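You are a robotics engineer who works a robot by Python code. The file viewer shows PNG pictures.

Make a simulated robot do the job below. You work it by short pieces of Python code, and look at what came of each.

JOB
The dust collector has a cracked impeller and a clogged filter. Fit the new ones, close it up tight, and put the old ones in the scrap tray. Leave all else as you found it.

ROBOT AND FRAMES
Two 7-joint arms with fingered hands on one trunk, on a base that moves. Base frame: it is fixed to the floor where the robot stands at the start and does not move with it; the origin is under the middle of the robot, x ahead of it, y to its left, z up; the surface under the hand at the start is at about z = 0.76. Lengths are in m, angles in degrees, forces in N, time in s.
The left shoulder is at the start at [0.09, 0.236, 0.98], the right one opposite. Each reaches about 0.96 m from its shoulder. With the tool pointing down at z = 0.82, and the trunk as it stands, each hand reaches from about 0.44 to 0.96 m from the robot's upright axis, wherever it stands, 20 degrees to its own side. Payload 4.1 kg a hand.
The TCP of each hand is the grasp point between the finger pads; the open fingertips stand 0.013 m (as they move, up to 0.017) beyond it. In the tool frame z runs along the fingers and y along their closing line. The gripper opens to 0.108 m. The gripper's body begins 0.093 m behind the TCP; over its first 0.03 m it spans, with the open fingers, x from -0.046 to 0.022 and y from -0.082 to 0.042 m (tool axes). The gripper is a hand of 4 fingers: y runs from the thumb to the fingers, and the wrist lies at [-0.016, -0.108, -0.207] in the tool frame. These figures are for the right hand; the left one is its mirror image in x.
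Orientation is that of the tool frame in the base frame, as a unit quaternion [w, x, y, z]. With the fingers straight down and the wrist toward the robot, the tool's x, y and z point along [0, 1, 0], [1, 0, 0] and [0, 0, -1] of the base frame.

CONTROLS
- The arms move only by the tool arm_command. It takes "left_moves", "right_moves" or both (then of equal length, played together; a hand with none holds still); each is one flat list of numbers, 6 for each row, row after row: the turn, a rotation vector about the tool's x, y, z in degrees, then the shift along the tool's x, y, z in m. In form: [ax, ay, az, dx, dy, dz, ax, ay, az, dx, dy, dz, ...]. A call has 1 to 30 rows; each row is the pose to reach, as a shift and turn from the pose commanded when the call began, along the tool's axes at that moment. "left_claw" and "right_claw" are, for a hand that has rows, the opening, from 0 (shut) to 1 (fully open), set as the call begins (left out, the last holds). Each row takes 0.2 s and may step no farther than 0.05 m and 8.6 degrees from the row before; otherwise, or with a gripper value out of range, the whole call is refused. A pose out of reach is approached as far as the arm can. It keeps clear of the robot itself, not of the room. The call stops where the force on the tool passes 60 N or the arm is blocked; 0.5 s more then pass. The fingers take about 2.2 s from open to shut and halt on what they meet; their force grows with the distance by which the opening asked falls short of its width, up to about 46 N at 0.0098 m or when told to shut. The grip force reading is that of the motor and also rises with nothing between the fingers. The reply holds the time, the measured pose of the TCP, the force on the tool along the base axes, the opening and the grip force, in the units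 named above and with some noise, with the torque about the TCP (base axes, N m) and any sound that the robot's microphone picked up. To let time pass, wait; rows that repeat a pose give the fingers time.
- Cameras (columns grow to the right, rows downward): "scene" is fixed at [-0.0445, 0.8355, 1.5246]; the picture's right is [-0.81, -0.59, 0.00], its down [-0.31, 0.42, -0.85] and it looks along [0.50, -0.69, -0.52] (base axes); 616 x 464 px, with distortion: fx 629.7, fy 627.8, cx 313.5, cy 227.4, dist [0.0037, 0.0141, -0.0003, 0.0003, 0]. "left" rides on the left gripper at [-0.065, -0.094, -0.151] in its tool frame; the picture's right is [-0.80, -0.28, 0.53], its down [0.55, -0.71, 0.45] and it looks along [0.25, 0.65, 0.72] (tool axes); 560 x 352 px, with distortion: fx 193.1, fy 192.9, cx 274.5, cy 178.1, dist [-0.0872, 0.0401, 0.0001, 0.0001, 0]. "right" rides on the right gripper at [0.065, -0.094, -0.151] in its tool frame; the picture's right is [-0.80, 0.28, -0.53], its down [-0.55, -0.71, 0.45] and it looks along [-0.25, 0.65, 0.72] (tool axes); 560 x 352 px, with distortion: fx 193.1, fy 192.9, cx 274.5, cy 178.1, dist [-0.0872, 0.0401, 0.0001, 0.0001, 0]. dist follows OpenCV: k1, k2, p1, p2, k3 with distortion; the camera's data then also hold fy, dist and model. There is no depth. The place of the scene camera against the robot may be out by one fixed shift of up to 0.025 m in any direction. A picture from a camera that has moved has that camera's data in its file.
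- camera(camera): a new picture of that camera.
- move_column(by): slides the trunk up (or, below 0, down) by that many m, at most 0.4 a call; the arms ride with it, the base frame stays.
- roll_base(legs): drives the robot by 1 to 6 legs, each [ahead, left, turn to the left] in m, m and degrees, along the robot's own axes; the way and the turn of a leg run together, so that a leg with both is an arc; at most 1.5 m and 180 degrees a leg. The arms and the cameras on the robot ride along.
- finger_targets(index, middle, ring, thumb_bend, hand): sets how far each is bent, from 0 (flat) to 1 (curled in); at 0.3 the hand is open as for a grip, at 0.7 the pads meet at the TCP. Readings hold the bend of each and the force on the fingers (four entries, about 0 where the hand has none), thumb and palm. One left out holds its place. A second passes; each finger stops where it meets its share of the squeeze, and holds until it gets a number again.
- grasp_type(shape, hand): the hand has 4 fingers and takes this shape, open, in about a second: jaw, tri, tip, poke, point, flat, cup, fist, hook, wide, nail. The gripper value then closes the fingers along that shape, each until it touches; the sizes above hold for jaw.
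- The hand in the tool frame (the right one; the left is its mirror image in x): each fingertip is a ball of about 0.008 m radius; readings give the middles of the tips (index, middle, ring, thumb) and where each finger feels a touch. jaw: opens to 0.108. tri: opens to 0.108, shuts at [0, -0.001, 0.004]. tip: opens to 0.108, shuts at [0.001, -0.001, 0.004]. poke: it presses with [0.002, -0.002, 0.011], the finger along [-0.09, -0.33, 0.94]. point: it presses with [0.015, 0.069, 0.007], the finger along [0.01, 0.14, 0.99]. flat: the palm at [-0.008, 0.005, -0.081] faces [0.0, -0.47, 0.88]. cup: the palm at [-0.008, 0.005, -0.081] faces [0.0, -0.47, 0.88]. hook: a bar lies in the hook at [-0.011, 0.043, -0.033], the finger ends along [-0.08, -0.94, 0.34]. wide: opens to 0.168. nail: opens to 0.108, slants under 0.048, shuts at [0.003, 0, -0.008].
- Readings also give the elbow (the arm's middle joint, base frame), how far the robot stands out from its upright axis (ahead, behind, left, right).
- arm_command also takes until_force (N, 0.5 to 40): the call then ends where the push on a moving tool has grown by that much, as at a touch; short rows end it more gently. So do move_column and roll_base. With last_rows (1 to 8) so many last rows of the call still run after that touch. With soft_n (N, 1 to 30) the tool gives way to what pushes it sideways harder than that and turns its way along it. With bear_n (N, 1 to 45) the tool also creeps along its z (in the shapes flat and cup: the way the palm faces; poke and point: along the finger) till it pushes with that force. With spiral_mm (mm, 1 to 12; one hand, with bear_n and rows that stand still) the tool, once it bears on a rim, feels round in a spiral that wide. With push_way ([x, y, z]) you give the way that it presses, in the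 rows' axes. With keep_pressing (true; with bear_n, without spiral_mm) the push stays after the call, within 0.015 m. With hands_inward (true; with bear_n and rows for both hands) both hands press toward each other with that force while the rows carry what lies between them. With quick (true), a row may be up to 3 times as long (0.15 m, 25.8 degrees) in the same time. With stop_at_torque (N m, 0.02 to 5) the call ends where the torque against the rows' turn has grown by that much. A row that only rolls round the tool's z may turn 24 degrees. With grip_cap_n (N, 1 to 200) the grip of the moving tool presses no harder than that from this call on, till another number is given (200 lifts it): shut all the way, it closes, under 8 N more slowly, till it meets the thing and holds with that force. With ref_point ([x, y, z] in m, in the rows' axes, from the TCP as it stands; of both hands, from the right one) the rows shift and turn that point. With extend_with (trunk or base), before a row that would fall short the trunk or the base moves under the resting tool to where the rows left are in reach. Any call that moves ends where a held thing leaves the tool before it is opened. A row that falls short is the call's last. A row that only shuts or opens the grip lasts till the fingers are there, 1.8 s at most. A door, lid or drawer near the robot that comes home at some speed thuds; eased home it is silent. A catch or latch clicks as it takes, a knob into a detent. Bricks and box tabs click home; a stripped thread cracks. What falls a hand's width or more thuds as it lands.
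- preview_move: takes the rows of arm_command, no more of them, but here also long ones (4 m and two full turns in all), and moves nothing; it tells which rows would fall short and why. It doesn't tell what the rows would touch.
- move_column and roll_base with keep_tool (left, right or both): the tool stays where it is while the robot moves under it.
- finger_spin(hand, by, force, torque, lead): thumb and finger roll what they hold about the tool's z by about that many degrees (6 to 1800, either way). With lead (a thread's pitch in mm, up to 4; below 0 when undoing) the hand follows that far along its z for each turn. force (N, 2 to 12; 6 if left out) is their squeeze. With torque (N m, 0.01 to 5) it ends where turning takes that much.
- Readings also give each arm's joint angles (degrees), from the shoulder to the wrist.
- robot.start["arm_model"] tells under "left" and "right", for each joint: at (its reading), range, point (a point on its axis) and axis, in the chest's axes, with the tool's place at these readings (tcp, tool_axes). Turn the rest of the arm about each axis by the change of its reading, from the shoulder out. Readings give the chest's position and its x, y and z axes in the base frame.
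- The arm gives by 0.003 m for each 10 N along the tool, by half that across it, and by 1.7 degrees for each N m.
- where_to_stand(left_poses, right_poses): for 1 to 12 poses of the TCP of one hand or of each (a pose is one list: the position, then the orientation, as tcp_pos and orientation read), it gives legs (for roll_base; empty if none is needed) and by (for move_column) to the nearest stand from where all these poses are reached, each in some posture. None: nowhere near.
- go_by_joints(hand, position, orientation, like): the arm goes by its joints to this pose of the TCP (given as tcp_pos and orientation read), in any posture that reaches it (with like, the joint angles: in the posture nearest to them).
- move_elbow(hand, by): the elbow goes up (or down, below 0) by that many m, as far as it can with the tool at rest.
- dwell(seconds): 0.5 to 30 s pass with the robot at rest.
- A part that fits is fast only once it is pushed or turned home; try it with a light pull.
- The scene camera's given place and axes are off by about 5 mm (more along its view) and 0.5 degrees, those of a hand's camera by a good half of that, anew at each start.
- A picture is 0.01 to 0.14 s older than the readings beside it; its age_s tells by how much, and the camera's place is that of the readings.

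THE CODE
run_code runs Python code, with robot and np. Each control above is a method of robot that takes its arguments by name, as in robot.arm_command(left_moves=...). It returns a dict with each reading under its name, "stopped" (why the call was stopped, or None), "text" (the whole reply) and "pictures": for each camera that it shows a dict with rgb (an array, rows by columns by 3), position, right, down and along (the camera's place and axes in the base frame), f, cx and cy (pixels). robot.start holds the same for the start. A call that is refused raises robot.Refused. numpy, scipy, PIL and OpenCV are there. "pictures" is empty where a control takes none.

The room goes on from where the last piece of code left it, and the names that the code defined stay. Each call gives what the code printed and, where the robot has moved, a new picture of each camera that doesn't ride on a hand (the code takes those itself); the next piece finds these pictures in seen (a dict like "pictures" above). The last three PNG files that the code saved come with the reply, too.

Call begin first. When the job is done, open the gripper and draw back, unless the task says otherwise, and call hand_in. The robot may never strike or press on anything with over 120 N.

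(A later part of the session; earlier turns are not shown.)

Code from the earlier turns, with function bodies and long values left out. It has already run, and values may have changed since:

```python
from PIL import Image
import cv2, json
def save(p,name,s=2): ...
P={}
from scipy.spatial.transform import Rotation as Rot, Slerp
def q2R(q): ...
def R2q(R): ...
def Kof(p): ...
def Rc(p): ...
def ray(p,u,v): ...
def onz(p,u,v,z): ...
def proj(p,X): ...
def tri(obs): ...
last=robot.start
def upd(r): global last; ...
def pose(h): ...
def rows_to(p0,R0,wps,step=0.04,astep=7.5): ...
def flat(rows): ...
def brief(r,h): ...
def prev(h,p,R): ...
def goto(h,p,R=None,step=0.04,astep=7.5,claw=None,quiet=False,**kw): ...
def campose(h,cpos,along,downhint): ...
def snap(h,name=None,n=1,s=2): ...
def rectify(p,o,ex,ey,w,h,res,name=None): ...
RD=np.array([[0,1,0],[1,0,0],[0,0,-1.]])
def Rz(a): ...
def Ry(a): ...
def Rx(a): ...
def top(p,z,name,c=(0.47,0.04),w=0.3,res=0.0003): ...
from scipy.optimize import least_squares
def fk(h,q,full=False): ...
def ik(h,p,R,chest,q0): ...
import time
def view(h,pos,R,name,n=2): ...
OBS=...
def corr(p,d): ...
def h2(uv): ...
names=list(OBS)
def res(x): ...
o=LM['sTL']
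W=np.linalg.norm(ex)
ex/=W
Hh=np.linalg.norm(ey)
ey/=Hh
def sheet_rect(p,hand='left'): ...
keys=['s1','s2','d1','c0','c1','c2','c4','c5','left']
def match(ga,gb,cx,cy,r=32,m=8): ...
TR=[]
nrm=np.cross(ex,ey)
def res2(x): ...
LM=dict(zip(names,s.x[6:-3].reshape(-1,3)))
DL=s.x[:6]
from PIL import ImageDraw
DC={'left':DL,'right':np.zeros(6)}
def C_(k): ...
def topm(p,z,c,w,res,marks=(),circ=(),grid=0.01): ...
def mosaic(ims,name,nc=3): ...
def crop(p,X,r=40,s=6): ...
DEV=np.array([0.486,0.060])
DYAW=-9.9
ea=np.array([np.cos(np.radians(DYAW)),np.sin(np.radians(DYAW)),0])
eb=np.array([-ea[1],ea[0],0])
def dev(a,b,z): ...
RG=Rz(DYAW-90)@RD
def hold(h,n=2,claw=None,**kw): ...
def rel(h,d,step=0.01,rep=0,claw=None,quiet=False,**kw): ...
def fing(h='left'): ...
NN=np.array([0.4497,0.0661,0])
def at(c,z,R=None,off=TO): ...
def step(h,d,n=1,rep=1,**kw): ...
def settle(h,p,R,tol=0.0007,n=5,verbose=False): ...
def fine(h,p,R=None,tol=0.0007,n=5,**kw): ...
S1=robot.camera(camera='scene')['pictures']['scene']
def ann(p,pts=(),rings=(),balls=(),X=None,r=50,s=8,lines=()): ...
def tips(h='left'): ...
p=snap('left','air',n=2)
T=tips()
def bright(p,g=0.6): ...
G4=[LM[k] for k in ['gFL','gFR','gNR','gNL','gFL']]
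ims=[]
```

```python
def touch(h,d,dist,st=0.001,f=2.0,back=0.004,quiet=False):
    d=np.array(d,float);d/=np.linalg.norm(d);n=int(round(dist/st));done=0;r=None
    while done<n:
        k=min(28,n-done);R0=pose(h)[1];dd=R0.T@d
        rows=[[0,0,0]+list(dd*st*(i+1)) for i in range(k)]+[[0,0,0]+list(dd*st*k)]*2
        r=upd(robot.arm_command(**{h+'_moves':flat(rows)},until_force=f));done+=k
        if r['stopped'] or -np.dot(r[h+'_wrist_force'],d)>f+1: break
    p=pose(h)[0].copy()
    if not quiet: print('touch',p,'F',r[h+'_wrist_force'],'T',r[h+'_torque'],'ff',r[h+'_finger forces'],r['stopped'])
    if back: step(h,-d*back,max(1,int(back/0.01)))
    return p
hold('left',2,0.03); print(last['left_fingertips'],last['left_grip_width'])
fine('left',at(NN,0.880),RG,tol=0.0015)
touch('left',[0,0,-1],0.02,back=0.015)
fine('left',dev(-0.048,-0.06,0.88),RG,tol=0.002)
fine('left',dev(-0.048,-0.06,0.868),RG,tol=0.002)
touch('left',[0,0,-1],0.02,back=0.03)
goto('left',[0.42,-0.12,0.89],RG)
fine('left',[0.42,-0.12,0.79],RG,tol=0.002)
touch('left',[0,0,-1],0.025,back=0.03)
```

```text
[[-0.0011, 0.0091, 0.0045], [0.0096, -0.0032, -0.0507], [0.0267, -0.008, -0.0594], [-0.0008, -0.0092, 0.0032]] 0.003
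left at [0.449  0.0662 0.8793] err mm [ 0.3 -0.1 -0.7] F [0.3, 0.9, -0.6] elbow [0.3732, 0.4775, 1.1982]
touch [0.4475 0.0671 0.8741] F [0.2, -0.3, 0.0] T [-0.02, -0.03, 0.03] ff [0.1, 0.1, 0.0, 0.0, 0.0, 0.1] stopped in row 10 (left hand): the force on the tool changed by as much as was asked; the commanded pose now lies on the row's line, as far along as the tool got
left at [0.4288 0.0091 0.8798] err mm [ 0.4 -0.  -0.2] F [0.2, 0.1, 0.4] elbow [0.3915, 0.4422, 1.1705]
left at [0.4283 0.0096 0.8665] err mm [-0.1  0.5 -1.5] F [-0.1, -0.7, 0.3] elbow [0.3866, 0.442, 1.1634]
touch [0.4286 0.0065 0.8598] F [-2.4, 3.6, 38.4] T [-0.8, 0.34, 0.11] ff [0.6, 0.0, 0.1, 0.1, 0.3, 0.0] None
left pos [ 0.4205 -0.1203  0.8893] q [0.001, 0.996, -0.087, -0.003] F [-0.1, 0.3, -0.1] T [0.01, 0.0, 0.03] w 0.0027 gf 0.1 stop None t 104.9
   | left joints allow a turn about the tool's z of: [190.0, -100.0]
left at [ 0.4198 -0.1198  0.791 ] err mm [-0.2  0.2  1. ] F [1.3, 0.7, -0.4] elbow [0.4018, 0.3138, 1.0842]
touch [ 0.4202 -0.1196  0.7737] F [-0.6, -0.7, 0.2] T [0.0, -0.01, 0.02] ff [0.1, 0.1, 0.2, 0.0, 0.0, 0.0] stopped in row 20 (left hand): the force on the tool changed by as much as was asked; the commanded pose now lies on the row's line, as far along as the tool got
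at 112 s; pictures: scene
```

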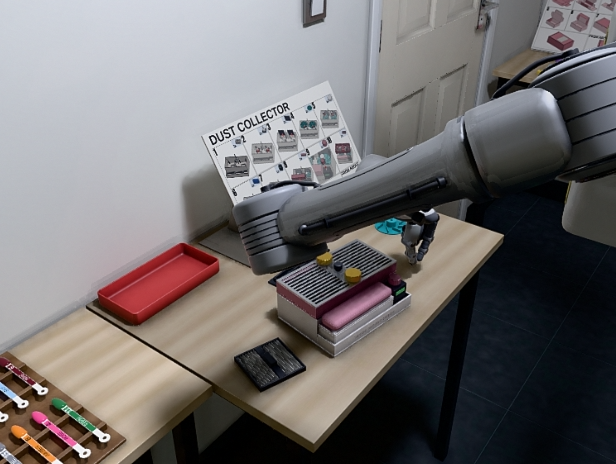

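```python
def mf(r,h): return np.array(r.get(h+'_mean force',r[h+'_wrist_force']))
def probe(h,d,dist,st=0.001,f=2.0,log=False,**kw):
    d=np.array(d,float);d/=np.linalg.norm(d)
    f0=mf(hold(h,4),h)
    for i in range(int(round(dist/st))):
        r=step(h,d*st,1,3,**kw);F=mf(r,h)-f0
        if log: print('  ',r[h+'_tcp_pos'],F.round(1),r[h+'_torque'],r[h+'_finger forces'])
        if -F@d>f or r['stopped'] or np.linalg.norm(F)>3*f+2: break
    else: print('no touch')
    print('probe',pose(h)[0],'F',F.round(1),'T',r[h+'_torque'],'ff',r[h+'_finger forces'],r['stopped'])
    return pose(h)[0].copy()
goto('left',[0.42,-0.12,0.780],RG,quiet=True)
probe('left',[0,0,-1],0.012,log=True)
step('left',[0,0,0.12],5)
a=seen['scene']['rgb'].astype(float);b=robot.start['pictures']['scene']['rgb'].astype(float)
mosaic([crop(q,[0.47,0.06,0.82],80,5) for q in (robot.start['pictures']['scene'],robot.camera(camera='scene')['pictures']['scene'])],'m1.png',2)
```

```text
   [0.4199, -0.1177, 0.779] [0.3 0.2 0.1] [-0.02, -0.02, -0.01] [0.0, 0.0, 0.0, 0.0, 0.0, 0.1]
   [0.4204, -0.1197, 0.776] [-0.  -0.1  0.3] [-0.02, 0.0, -0.02] [0.0, 0.0, 0.0, 0.0, 0.0, 0.0]
   [0.4203, -0.1184, 0.7765] [-0.2  0.3 -0.4] [0.02, -0.03, 0.0] [0.0, 0.0, 0.0, 0.0, 0.0, 0.0]
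   [0.4202, -0.1189, 0.7753] [0.  0.1 0.2] [0.0, 0.02, -0.03] [0.0, 0.1, 0.0, 0.1, 0.0, 0.0]
   [0.4205, -0.1185, 0.7733] [-0.2 -0.2  0.4] [-0.01, 0.02, 0.02] [0.1, 0.0, 0.0, 0.1, 0.0, 0.1]
   [0.4208, -0.1186, 0.7728] [0.4 0.3 1.3] [-0.01, 0.05, -0.02] [1.3, 0.1, 0.0, 0.1, 0.1, 0.1]
   [0.4205, -0.12, 0.7738] [ 0.8 -0.8  3.8] [-0.01, 0.02, 0.04] [1.8, 0.0, 0.0, 0.1, 1.4, 0.0]
probe [ 0.4205 -0.12    0.7738] F [ 0.8 -0.8  3.8] T [-0.01, 0.02, 0.04] ff [1.8, 0.0, 0.0, 0.1, 1.4, 0.0] None
at 121 s; pictures: scene, m1.png
```

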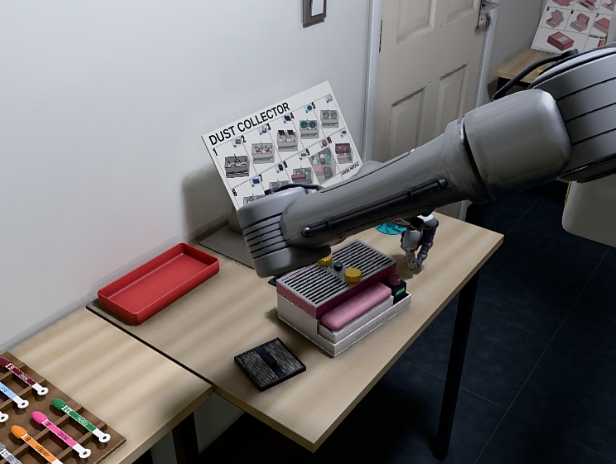

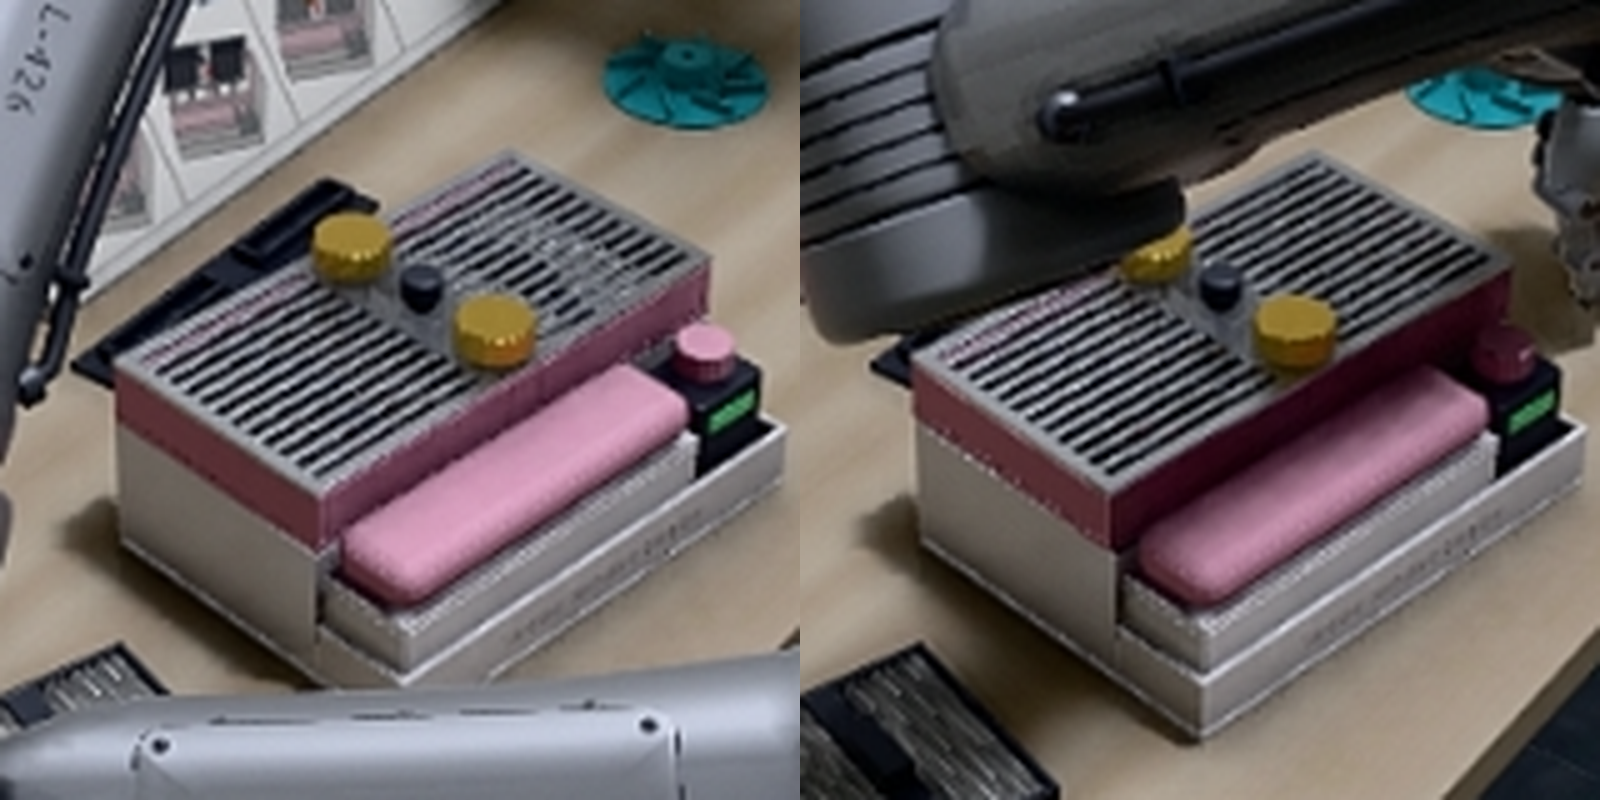

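```python
add={'gNR':dict(air=(602,364),n1=(535,302),n0=(548,314),tip_air=(597,360)),
'gNL':dict(air=(741,647),n1=(694,691),n0=(710,671),tip_air=(742,645)),
'hFL':dict(air=(517,636),n1=(437,651),n0=(452,648),tip_air=(510,640)),
'hNL':dict(air=(543,618),tip_air=(537,622)),
'sBL':dict(air=(492,627),n1=(410,638),n0=(426,637),tip_air=(485,632)),
'pink':dict(air=(643,381),n1=(587,320),n0=(597,332),tip_air=(638,377)),
'nutN':dict(air=(630,479),tip_air=(625,475)),
}
for n in add: OBS[n].update(add[n])
allk=sorted({k for n in OBS for k in OBS[n]})
def build(freef=True,pv=True,zc=True):
    nl=len(names)
    def unpack(x):
        Q={}
        for i,k in enumerate(allk):
            q=corr(corr(P[k],x[:6]),x[12+6*i:18+6*i]);q['f']=193.1*(1+x[6]);q['fy']=192.9*(1+x[6]);q['dist']=np.array(P[k]['dist'])+[x[7],0,0,0,0];Q[k]=q
        return Q,x[12+6*len(allk):].reshape(-1,3)
    def f(x):
        Q,X=unpack(x);out=[]
        for k in allk:
            idx=[i for i,n in enumerate(names) if k in OBS[n]]
            out+=list(((proj(Q[k],X[idx])-np.array([h2(OBS[names[i]][k]) for i in idx]))/0.4).ravel())
        n=nrm+x[9]*ex+x[10]*ey;n/=np.linalg.norm(n);c=o+ex*W/2+ey*Hh/2+nrm*x[11];pts={}
        for k in keys:
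            idx=[i for i,ob in enumerate(TR) if k in ob]
            if not idx: continue
            uv=np.array([TR[i][k] for i in idx]);nn=cv2.undistortPoints(uv[:,None,:],Kof(Q[k]),Q[k]['dist'])[:,0,:]
            D=np.c_[nn,np.ones(len(nn))]@Rc(Q[k]).T;oo=Q[k]['position'];t=((c-oo)@n)/(D@n)
            for i,Y in zip(idx,oo+D*t[:,None]): pts.setdefault(i,[]).append(Y)
        for i,l in pts.items():
            l=np.array(l);out+=list(((l-l.mean(0))@np.array([ex,ey]).T).ravel()/0.0005)
        pvv=x[12:12+6*len(allk)].reshape(-1,6)/([0.0007]*3+[0.003]*3)*(1 if pv else 100)
        out+=list(pvv.ravel())+list(x[:3]/0.003)+list(x[3:6]/0.006)+[x[6]/(0.02 if freef else 1e-5),x[7]/(0.02 if freef else 1e-5),x[8]*1000]
        if zc: out+=[(X[names.index(g),2]-0.8473)/0.0007 for g in ['gFL','gFR','gNL','gNR']]+[(X[names.index(g),2]-0.8595)/0.001 for g in ['nutN','nutF']]
        return np.array(out)
    x0=np.r_[DL,np.zeros(6+6*len(allk)),np.array([LM[n] for n in names]).ravel()]
    s=least_squares(f,x0,x_scale=0.001,loss='soft_l1',max_nfev=12)
    Q,X=unpack(s.x);print('cost',s.cost,'mount',s.x[:3]*1000,np.degrees(s.x[3:6]),'f,k1',s.x[6:8])
    for n in ['gFL','gFR','gNL','gNR','nutN','nutF','hNL','hNR','sBL','imp']: print('  ',n,X[names.index(n)])
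    pvv=s.x[12:12+6*len(allk)].reshape(-1,6);print('  pv rms',pvv[:,:3].std()*1000,np.degrees(pvv[:,3:].std()))
    return s.x,X
t0=time.time()
xa,Xa=build(False,True,False);xb,Xb=build(True,True,False);xc,Xc=build(False,True,True);print(time.time()-t0)
```

```text
cost 97.10730866483334 mount [0.6745 1.4331 4.8863] [-0.1342  0.2097  0.2103] f,k1 [-0.  0.]
   gFL [0.5537 0.1517 0.8449]
   gFR [ 0.5187 -0.0491  0.8432]
   gNL [0.453  0.1695 0.8437]
   gNR [ 0.4175 -0.0321  0.8427]
   nutN [0.45   0.0656 0.8556]
   nutF [0.5215 0.0534 0.8559]
   hNL [0.6072 0.0793 0.7608]
   hNR [ 0.6066 -0.0889  0.7622]
   sBL [0.6615 0.0594 0.7628]
   imp [ 0.5564 -0.2624  0.771 ]
  pv rms 0.5601970509316336 0.12212273775870394
cost 96.3989101840963 mount [0.7268 1.5509 5.638 ] [-0.1264  0.1868  0.1697] f,k1 [-0.0034 -0.0005]
   gFL [0.5537 0.1519 0.8445]
   gFR [ 0.5187 -0.0491  0.843 ]
   gNL [0.4529 0.1693 0.8437]
   gNR [ 0.4175 -0.0321  0.8428]
   nutN [0.45   0.0656 0.8555]
   nutF [0.5214 0.0534 0.8557]
   hNL [0.6073 0.0794 0.7604]
   hNR [ 0.6071 -0.0894  0.7614]
   sBL [0.6617 0.0594 0.7624]
   imp [ 0.5568 -0.2628  0.7706]
  pv rms 0.5344728557180448 0.10486882245246111
cost 102.71752033707843 mount [-0.4436  0.468   2.8742] [-0.0655  0.2095  0.2766] f,k1 [-0.  0.]
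   gFL [0.5534 0.1515 0.8476]
   gFR [ 0.5179 -0.0482  0.8472]
   gNL [0.4528 0.1692 0.8473]
   gNR [ 0.4173 -0.0312  0.8469]
   nutN [0.4498 0.0659 0.8591]
   nutF [0.521  0.0536 0.8593]
   hNL [0.6064 0.0793 0.7648]
   hNR [ 0.6053 -0.088   0.7666]
   sBL [0.6603 0.0594 0.7669]
   imp [ 0.5557 -0.2616  0.7741]
  pv rms 0.6780583581784128 0.1300084528837527
27.845985174179077
at 121 s; pictures: none, as the robot has not moved
```

```python
DL=xc[:6];DC['left']=DL;LM=dict(zip(names,Xc))
NN=LM['nutN'].copy();NF=LM['nutF'].copy()
hold('left',2,0.40)
goto('left',at(NN,0.90),RG,quiet=True)
r=upd(robot.move_elbow(hand='left',by=0.10));print(last['left_elbow'])
fine('left',at(NN,0.875),RG,tol=0.001)
fine('left',at(NN,0.8615),RG,tol=0.001)
r=hold('left',6,0.0,grip_cap_n=5);print(r['text'])
p=snap('left','n2')
```

```text
[0.4134, 0.4414, 1.3106]
left at [0.4485 0.0659 0.8741] err mm [-0.3 -0.1 -0.9] F [-0.3, 0.6, 0.5] elbow [0.4153, 0.4403, 1.2829]
left at [0.4481 0.0679 0.8627] err mm [-0.7  1.9  1.2] F [4.1, 10.3, 0.9] elbow [0.4132, 0.4407, 1.2739]
time: 134.5
left_tcp_pos: [0.4455, 0.0626, 0.8635]
left_orientation: [0.003, 0.996, -0.087, -0.003]
left_wrist_force: [0.3, 2.8, -0.4]
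left_mean force: [0.79, 2.44, 0.2]
left_torque: [0.05, -0.02, -0.01]
left_grip_width: 0.0207
left_gripper_force: 4.6
left_shape: tip
left_bend: [0.7, 0.99, 1.0, 0.55]
left_finger forces: [3.5, 0.0, 0.0, 0.0, 6.2, 0.1]
left_fingertips: [[-0.002, 0.0068, 0.0038], [0.0088, -0.0032, -0.0608], [0.0279, -0.0061, -0.0693], [0.0034, -0.0312, 0.003]]
left_touch: [[-0.0003, 0.0022, 0.0054], -, -, [0.0022, -0.0267, 0.0048]]
left_joint angles: [77.4, 50.9, -111.3, 123.5, 69.3, -18.9, -9.0]
left_elbow: [0.4133, 0.4386, 1.2742]
right_tcp_pos: [0.479, -0.4175, 1.3657]
right_orientation: [0.0, 0.707, 0.707, 0.0]
right_wrist_force: [-0.2, -0.1, -0.2]
right_mean force: [0.02, -0.04, 0.03]
right_torque: [0.0, -0.03, -0.02]
right_grip_width: 0.1077
right_gripper_force: 0.2
right_shape: jaw
right_bend: [0.3, 0.3, 0.3, 0.3]
right_finger forces: [0.0, 0.0, 0.1, 0.0, 0.1, 0.0]
right_fingertips: [[0.0089, 0.0612, 0.0039], [-0.0099, 0.0621, 0.004], [-0.0291, 0.0621, -0.0009], [-0.0065, -0.0613, 0.002]]
right_joint angles: [59.0, 104.8, -22.0, 103.1, -79.2, 86.0, -156.0]
right_elbow: [0.1267, -0.6007, 1.4153]
left joints allow a turn about the tool's z of: [0.0, -140.0]
trunk travel left (down, up): [-0.789, 0.151]
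robot x, y, heading: [-0.0027, 0.002, -0.0]
stands out: [0.562, 0.289, 0.519, 0.674]
chest position: [0.0034, -0.001, 1.2818]
chest axes: [[1.0, 0.0, -0.0034], [0.0, 1.0, 0.0008], [0.0034, -0.0008, 1.0]]
at 135 s; pictures: scene, n2.png
```

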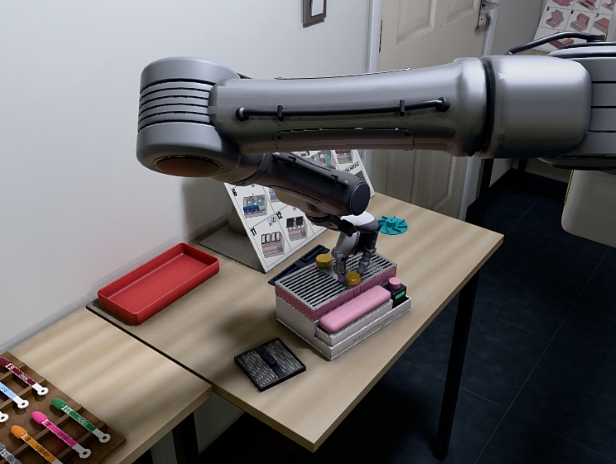

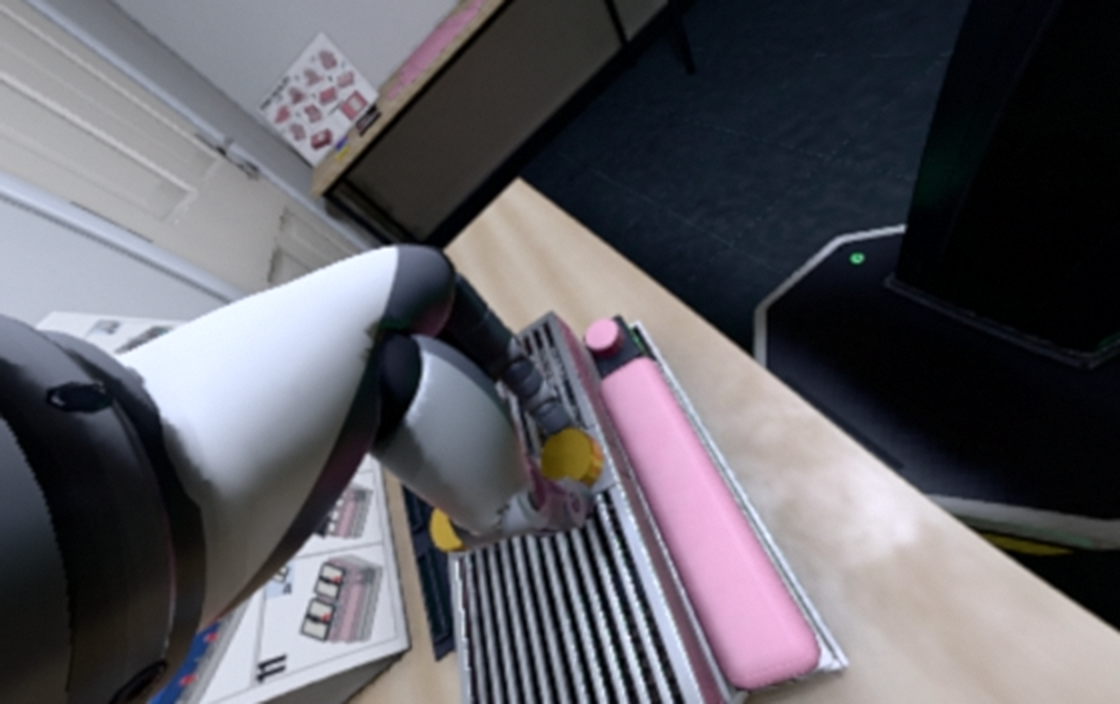

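```python
S0=robot.start['pictures']['scene']
def scn(n=3):
    ps=[robot.camera(camera='scene')['pictures']['scene'] for i in range(n)]
    p=dict(ps[-1]); p['rgb']=np.mean([q['rgb'] for q in ps],0).round().astype(np.uint8);return p
S1=scn()
mosaic([crop(q,[0.47,0.06,0.82],80,5) for q in (S0,S1)],'m1.png',2)
def outline(): return [LM[k] for k in ['gFL','gFR','gNR','gNL','gFL']]
ann(bright(C_('n2')),pts=[LM[n] for n in ['hNL','hFL','sBL','pink']],rings=[(LM['nutN'],0.015),(LM['nutF'],0.015),(LM['pink'],0.0095)],balls=[(t,0.008) for t in tips()],lines=[outline()],X=[0.475,0.08,0.84],r=110,s=5).save('z.png')
```

```text
at 135 s; pictures: m1.png, z.png
```

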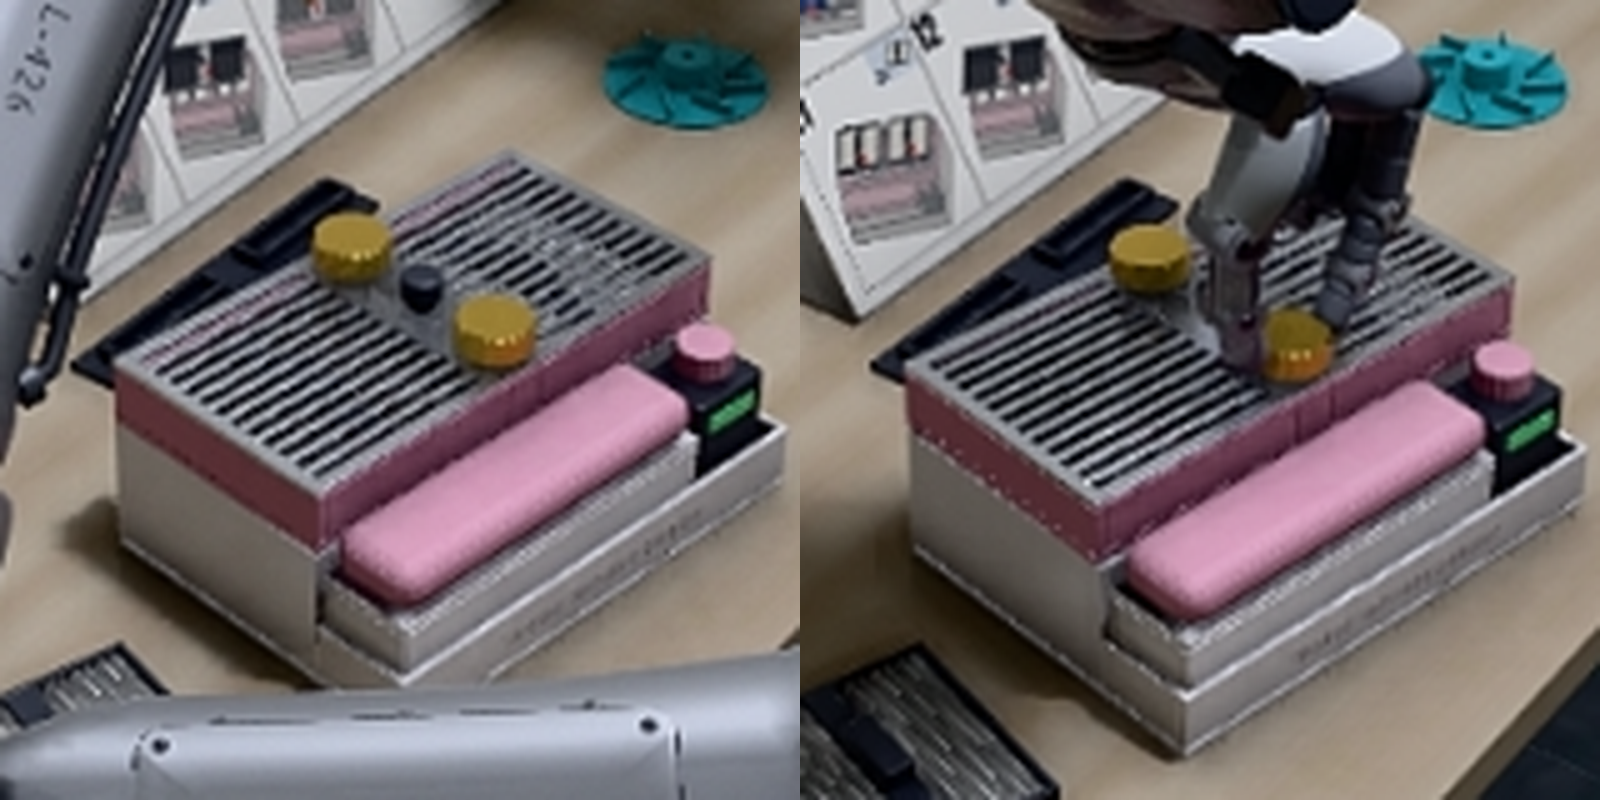

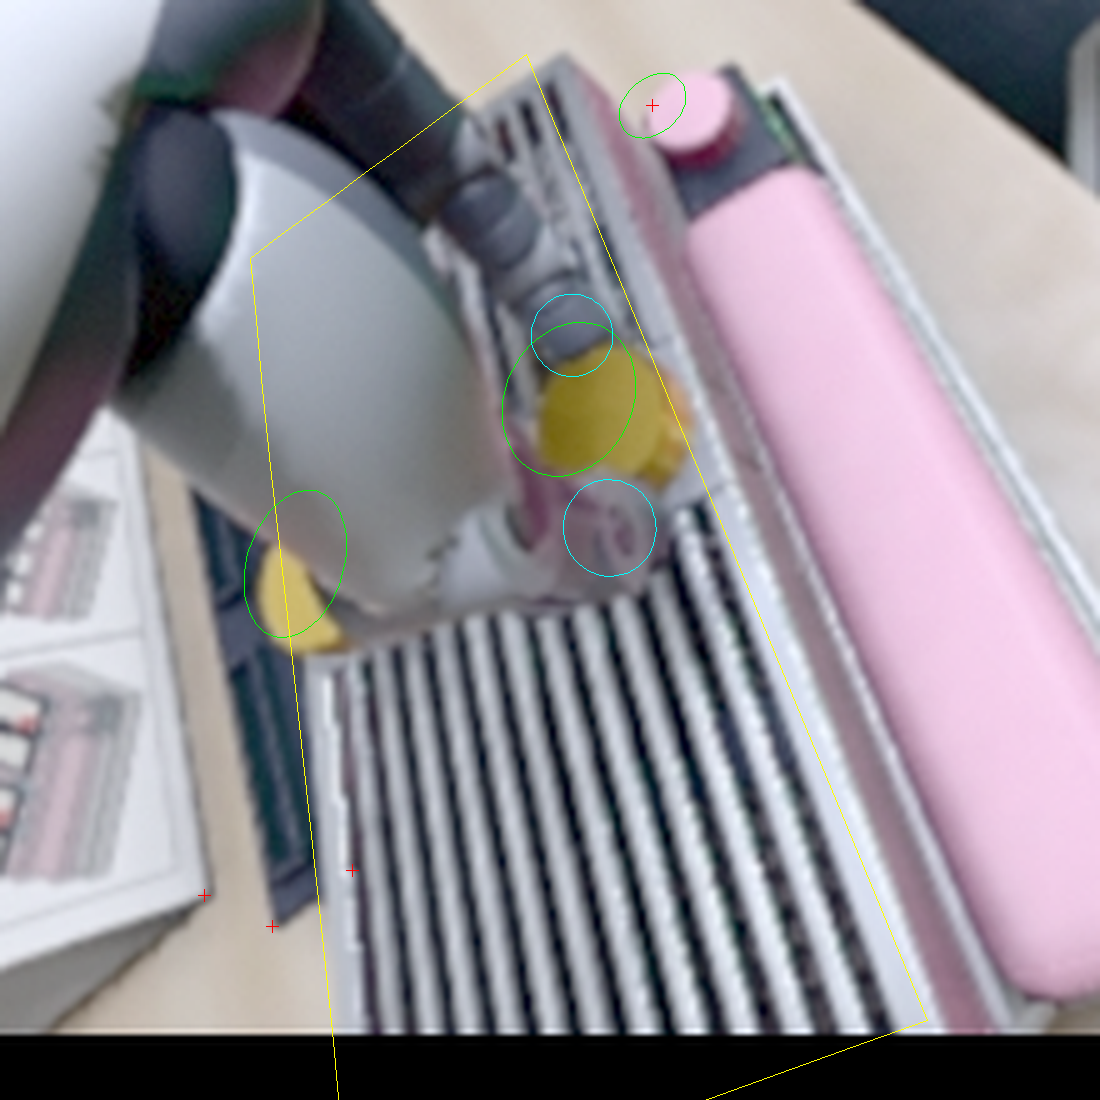

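```python
class Halt(Exception): pass
def cmd(h,rows,claw=None,ok=False,**kw):
    a={h+'_moves':flat(rows)}
    if claw is not None: a[h+'_claw']=claw
    r=upd(robot.arm_command(**a,**kw))
    known=('left_','right_','time','trunk travel','robot x','stands out','chest','left joints','right joints')
    extra=[l for l in r['text'].split('\n') if l.strip() and not l.startswith(known)]
    for l in extra: print('   |',l)
    if r['stopped'] and not ok: brief(r,h); raise Halt(r['stopped'])
    return r
def hold(h,n=2,claw=None,**kw): return cmd(h,[[0.]*6]*n,claw,**kw)
def step(h,d,n=1,rep=1,**kw):
    R0=pose(h)[1];dd=R0.T@np.array(d,float)
    rows=[[0,0,0]+list(dd*(i+1)/n) for i in range(n)];rows+=[rows[-1]]*rep
    return cmd(h,rows,**kw)
def goto(h,p,R=None,step=0.03,astep=7,claw=None,quiet=True,chk=0.008,**kw):
    p0,R0=pose(h);p=np.array(p,float)
    if R is None: R=R0
    rows=rows_to(p0,R0,[(p,R)],step,astep)
    if len(rows)>29:
        rv=Rot.from_matrix(R0.T@R).as_rotvec()
        goto(h,(p0+p)/2,R0@Rot.from_rotvec(rv/2).as_matrix(),step,astep,claw,True,chk,**kw)
        return goto(h,p,R,step,astep,claw,quiet,chk,**kw)
    r=cmd(h,rows+[rows[-1]],claw,**kw)
    p1,R1=pose(h)
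    if not r['stopped'] and (np.linalg.norm(p1-p)>chk or np.degrees(Rot.from_matrix(R1.T@R).magnitude())>2.5): brief(r,h); raise Halt('not reached')
    if not quiet: brief(r,h)
    return r
def settle(h,p,R,tol=0.0007,n=5,fmax=3):
    for i in range(n):
        p0,R0=pose(h);e=np.array(p)-p0;rv=Rot.from_matrix(R0.T@R).as_rotvec()
        if np.linalg.norm(e)<tol and np.degrees(np.linalg.norm(rv))<0.4: break
        if np.linalg.norm(last[h+'_wrist_force'][:2])>fmax or last[h+'_wrist_force'][2]>fmax: print('settle: force',last[h+'_wrist_force']);break
        g=0.5 if np.linalg.norm(e)<0.003 else 0.85
        row=list(np.degrees(rv)*0.6)+list(R0.T@e*g);cmd(h,[row,row])
    return pose(h)[0]-p
def transit(h,p,R=None,zs=0.93,**kw):
    p0,R0=pose(h)
    if R is None: R=R0
    if p0[2]<zs-0.003: goto(h,[p0[0],p0[1],zs],R0,**kw)
    goto(h,[p[0],p[1],max(zs,p[2])],R,**kw)
    if p[2]<zs: goto(h,p,R,**kw)
def view(h,pos,R,name,n=2,zs=0.92):
    transit(h,pos,R,zs=zs);upd(robot.dwell(seconds=0.5))
    p=snap(h,name,n=n); p['tool']=pose(h); p['h']=h; return p
hold('left',4,0.55,ok=True);print(last['left_fingertips'],last['left_wrist_force'])
goto('left',pose('left')[0]+[0,0,0.07],quiet=False)
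r=upd(robot.move_elbow(hand='left',by=-0.08));print(last['left_elbow'],last['left_joint angles'])
hold('left',2,0.14)
view('left',[0.54,0.03,0.95],Rz(-100)@Ry(15)@RD,'e1')
view('left',[0.54,0.09,0.95],Rz(-50)@Ry(15)@RD,'e2')
view('left',[0.52,0.13,0.97],Rz(0)@RD,'e3');print(last['left_elbow'],last['left_joint angles'])
```

```text
[[0.0004, 0.037, 0.0035], [0.0101, -0.0039, -0.0514], [0.0268, -0.0071, -0.0601], [0.0041, -0.0375, 0.0031]] [0.2, -0.6, -0.5]
left pos [0.4426 0.0614 0.933 ] q [0.003, 0.996, -0.086, -0.002] F [-0.9, -0.3, -0.7] T [0.05, 0.01, 0.02] w 0.0613 gf 0.0 stop None t 139.6
   | left joints allow a turn about the tool's z of: [0.0, 0.0]
[0.3897, 0.4752, 1.2679] [72.1, 57.2, -92.8, 130.6, 79.2, -34.3, -14.5]
[0.3723, 0.4853, 1.213] [62.0, 56.1, -86.4, 138.6, 25.4, -86.2, 102.2]
at 150 s; pictures: scene, e1.png, e2.png, e3.png
```

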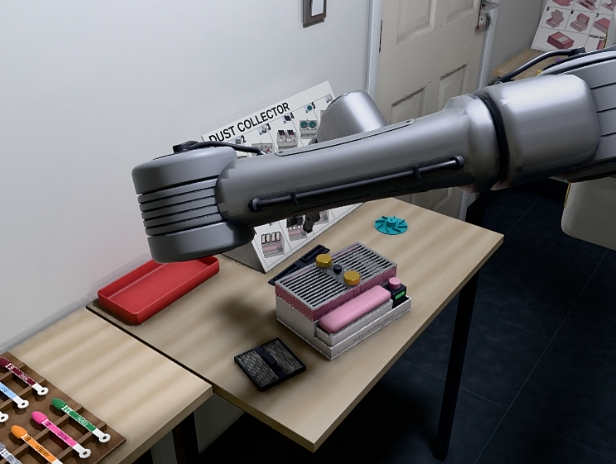

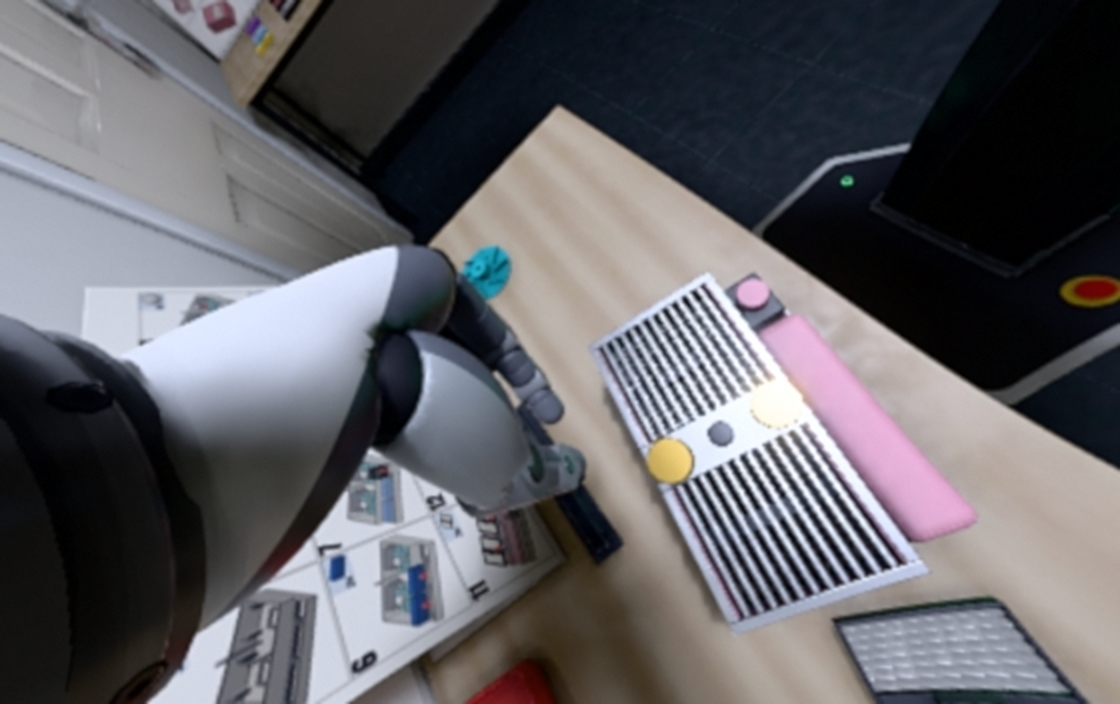

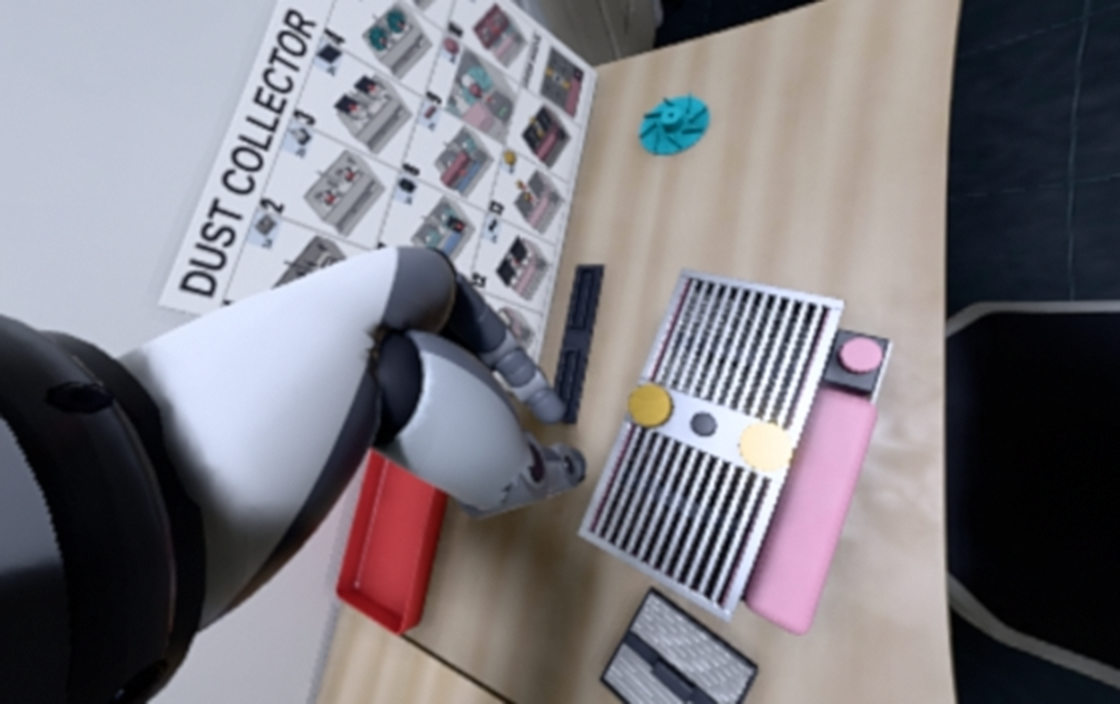

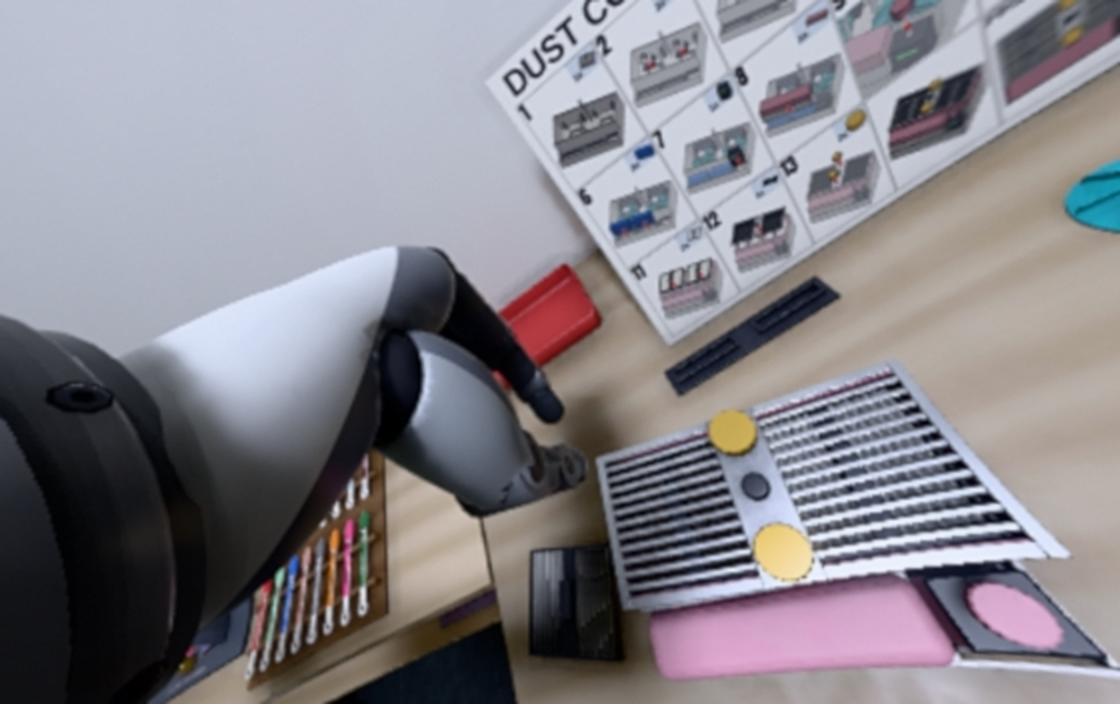

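```python
def fitpose(model,obs,x0,freez=False):
    def f(x):
        R=Rz(x[2]);out=[]
        for k,d in obs.items():
            for n,uv in d.items(): out+=list(proj(C_(k),R@np.array(model[n])+[x[0],x[1],x[3] if freez else 0])[0]-h2(uv))
        return out
    s=least_squares(f,list(x0)+([0] if freez else []),x_scale=[.001,.001,.3]+([.001] if freez else []),loss='soft_l1');print('pose',s.x,'rms',np.std(s.fun));return s.x
def setdev(x):
    global DEV,DYAW,ea,eb,RG
    DEV=np.array(x[:2]);DYAW=x[2];ea=np.array([np.cos(np.radians(DYAW)),np.sin(np.radians(DYAW)),0]);eb=np.array([-ea[1],ea[0],0]);RG=Rz(DYAW-90)@RD
def todev(X): d=np.array(X)-[DEV[0],DEV[1],0];return np.array([d@ea,d@eb,X[2]])
g=np.mean([LM[k] for k in ['gFL','gFR','gNR','gNL']],0);v=LM['gFL']-LM['gFR']+LM['gNL']-LM['gNR'];setdev([g[0],g[1],np.degrees(np.arctan2(-v[0],v[1]))]);DEV0=(DEV.copy(),DYAW);print(DEV0)
MD={k:todev(LM[k]) for k in ['gFL','gFR','gNR','gNL','nutN','nutF','knob','pink']};print(MD)
ob={'e1':dict(gFL=(736,632),gFR=(590,348),gNR=(709,273),gNL=(928,571),nutF=(669,461),nutN=(776,403),knob=(721,433),pink=(752,293)),
'e2':dict(gFL=(579,534),gFR=(683,269),gNR=(844,301),gNL=(728,620),nutF=(649,405),nutN=(765,446),knob=(703,424),pink=(860,354)),
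'e3':dict(gFL=(597,459),gFR=(897,360),gNR=(1072,556),gNL=(624,611),nutF=(733,431),nutN=(783,551),knob=(756,485),pink=(1015,615))}
for k in ob: fitpose(MD,{k:ob[k]},[0.486,0.06,-10])
x=fitpose(MD,ob,[0.486,0.06,-10]);setdev(x)
NN=dev(-0.036,0,0.8595);NF=dev(0.036,0,0.8595);print(NN,NF)
mosaic([topm(C_(k),0.8592,DEV,0.12,0.00025,[NN,NF],[(NN,0.015),(NF,0.015)]) for k in ['e1','e2','e3']],'m1.png')
SREF=scn(4)
```

```text
(array([0.4854, 0.0604]), np.float64(-10.066928349482142))
{'gFL': array([0.0511, 0.1017, 0.8476]), 'gFR': array([ 0.051 , -0.1012,  0.8472]), 'gNR': array([-0.051 , -0.102 ,  0.8469]), 'gNL': array([-0.0511,  0.1015,  0.8473]), 'nutN': array([-0.036 , -0.0008,  0.8591]), 'nutF': array([ 0.0362, -0.0005,  0.8593]), 'knob': array([ 0.0007, -0.0005,  0.8582]), 'pink': array([-0.0714, -0.077 ,  0.83  ])}
pose [  0.481    0.0675 -12.6939] rms 0.5526284685568835
pose [  0.483    0.0681 -12.6811] rms 0.5619105443698535
pose [  0.4811   0.0665 -12.7356] rms 0.40213554610451574
pose [  0.4813   0.0672 -12.6913] rms 0.9295985618860055
[0.4462 0.0751 0.8595] [0.5165 0.0593 0.8595]
at 150 s; pictures: m1.png
```

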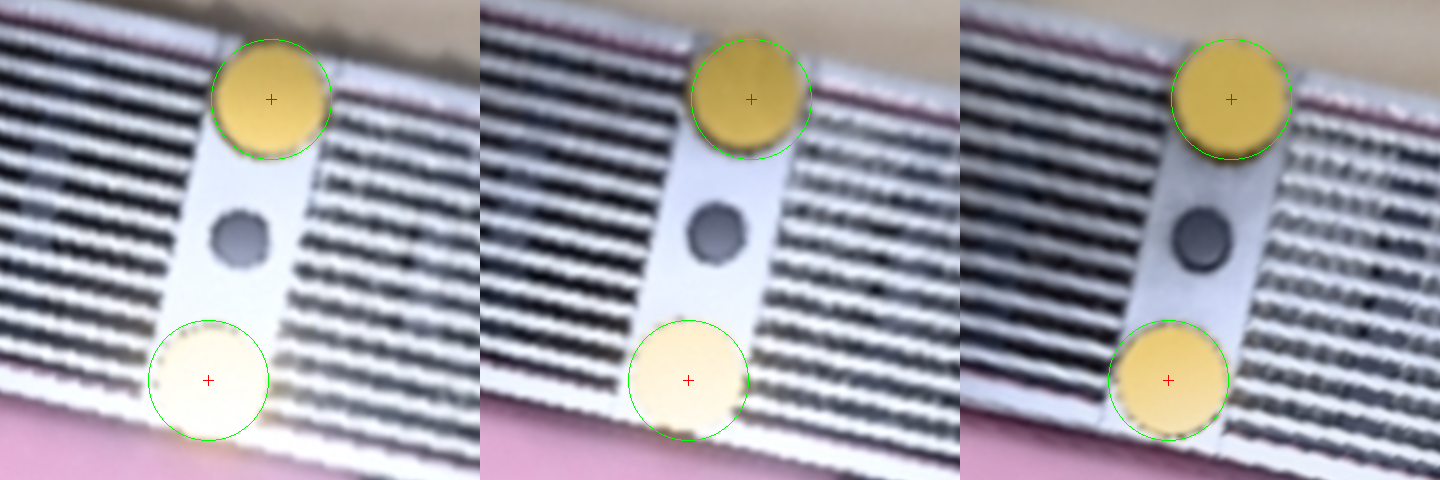

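```python
def st(h='left'):
    p,R=pose(h);t=np.array(last[h+'_fingertips']);mid=(t[0]+t[3])/2
    print(h,'tcp',p,'mid(tool)',(mid*1000).round(1),'mid(base)',p+R@mid,'w',last[h+'_grip_width'],'ff',last[h+'_finger forces'],'F',last.get(h+'_wrist_force'),'T',last[h+'_torque'],'t',last['time'])
def touchtxt(r,h='left'):
    for l in r['text'].split('\n'):
        if l.startswith(h+'_touch'): print(l)
def down(h,p,R,st_=0.004,fmax=3.0,tol=0.0012):
    # guarded straight approach in short steps
    p=np.array(p,float)
    while True:
        p0,R0=pose(h);e=p-p0;d=np.linalg.norm(e)
        if d<tol or p0[2]<=p[2]+0.0004: break
        e=e*min(1,st_/d) if d>0.002 else e*0.7
        rv=np.degrees(Rot.from_matrix(R0.T@R).as_rotvec())*0.4
        row=list(rv)+list(R0.T@e);r=cmd(h,[row]*3)
        if np.linalg.norm(mf(r,h))>fmax: print('down: force',mf(r,h),'at',pose(h)[0]);return False
    return True
transit('left',at(NN,0.93),RG,claw=0.42)
print(last['left_elbow'],last['left_joint angles'])
fine('left',at(NN,0.878),RG,tol=0.001)
print(down('left',at(NN,0.8612),RG));st()
r=hold('left',6,0.0,grip_cap_n=5);st();touchtxt(r)
p=snap('left','n2')
```

```text
[0.4298, 0.3802, 1.4167] [103.7, 47.1, -136.9, 128.1, 64.2, 2.5, 4.3]
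left at [0.4459 0.0751 0.8777] err mm [ 0.7 -0.2 -0.3] F [0.0, -0.5, 0.2] elbow [0.4357, 0.4006, 1.3445]
True
left tcp [0.4459 0.0753 0.8612] mid(tool) [1.8 0.2 3.8] mid(base) [0.4477 0.0748 0.8574] w 0.0412 ff [0.0, 0.0, 0.0, 0.0, 0.1, 0.1] F [0.1, 0.4, 0.2] T [0.03, 0.02, 0.01] t 158.4
left tcp [0.4459 0.0753 0.8608] mid(tool) [ 0.2 -1.   3.3] mid(base) [0.4463 0.0762 0.8576] w 0.024 ff [5.4, 0.0, 0.1, 0.1, 4.3, 0.0] F [0.3, -1.6, -0.3] T [0.02, -0.03, 0.01] t 160.9
left_touch: [[0.0002, 0.0147, 0.0031], -, -, [0.0016, -0.0149, 0.0028]]
at 161 s; pictures: scene, n2.png
```

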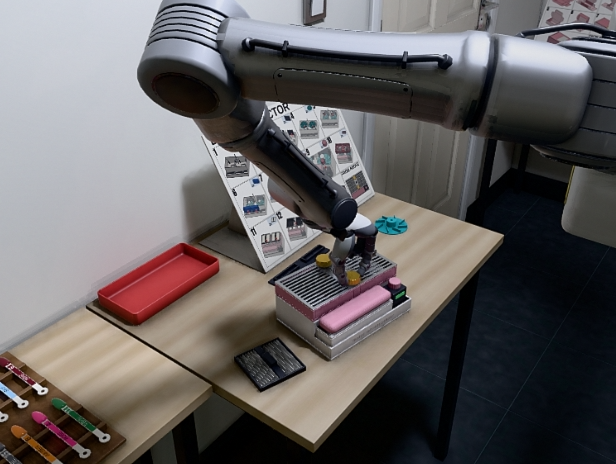

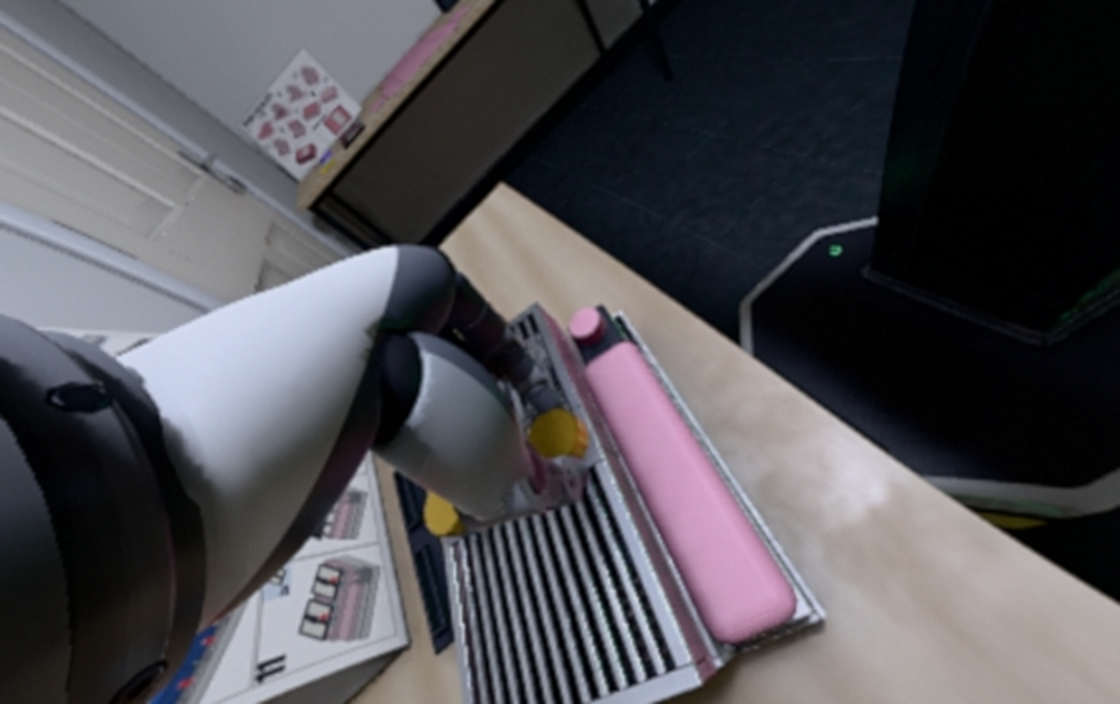

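```python
def elbow(h,z):
    d=z-last[h+'_elbow'][2]
    if abs(d)>0.03:
        r=upd(robot.move_elbow(hand=h,by=float(d)))
        if r['stopped']: print(r['stopped'])
    print('elbow',last[h+'_elbow'],last[h+'_joint angles'])
hold('left',2,0.42,ok=True)
goto('left',at(NN,0.885),RG)
elbow('left',1.22)
fine('left',at(NN,0.878),RG,tol=0.001)
print(down('left',at(NN,0.8608),RG));st()
def spin(h,by,**kw):
    r=upd(robot.finger_spin(hand=h,by=by,**kw))
    known=('left_','right_','time','trunk travel','robot x','stands out','chest','left joints','right joints')
    for l in r['text'].split('\n'):
        if l.strip() and not l.startswith(known): print('   |',l)
    st(h);touchtxt(r,h);return r
hold('left',1,None,grip_cap_n=200)
r=spin('left',-90,force=8);print({k:v for k,v in r.items() if not k.startswith(('left_','right_','text','chest'))})
p=snap('left','n3');S1=scn()
mosaic([crop(q,[0.47,0.06,0.82],80,5) for q in (SREF,S1)],'m1.png',2)
```

```text
elbow [0.3781, 0.4782, 1.2274] [65.0, 55.5, -90.5, 126.1, 80.4, -36.3, -24.4]
left at [0.4458 0.0753 0.8772] err mm [ 0.6 -0.  -0.8] F [0.0, 0.3, 0.1] elbow [0.3828, 0.4777, 1.2229]
True
left tcp [0.4448 0.0753 0.8607] mid(tool) [1.6 0.5 4.2] mid(base) [0.4463 0.0745 0.8566] w 0.0445 ff [0.1, 0.1, 0.0, 0.0, 0.0, 0.0] F [0.1, 0.1, 0.5] T [-0.02, 0.0, 0.04] t 171.6
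   | fingers rolled: -90.0
   | strokes: 2
left tcp [0.4453 0.0703 0.8608] mid(tool) [ 0.6 -1.3  3.7] mid(base) [0.4441 0.0711 0.8571] w 0.0319 ff [4.7, 0.1, 0.1, 0.0, 0.1, 0.1] F [-4.9, -0.6, 1.8] T [0.0, -0.01, -0.07] t 181.0
left_touch: [[0.0016, 0.0313, 0.0028], -, -, -]
{'stopped': None, 'time': 181.0, 'trunk travel left (down, up)': [-0.789, 0.151], 'robot x, y, heading': [-0.0027, 0.002, -0.0], 'stands out': [0.561, 0.289, 0.477, 0.675], 'fingers rolled': -90.0, 'strokes': 2, 'pictures': {}}
at 181 s; pictures: scene, n3.png, m1.png
```

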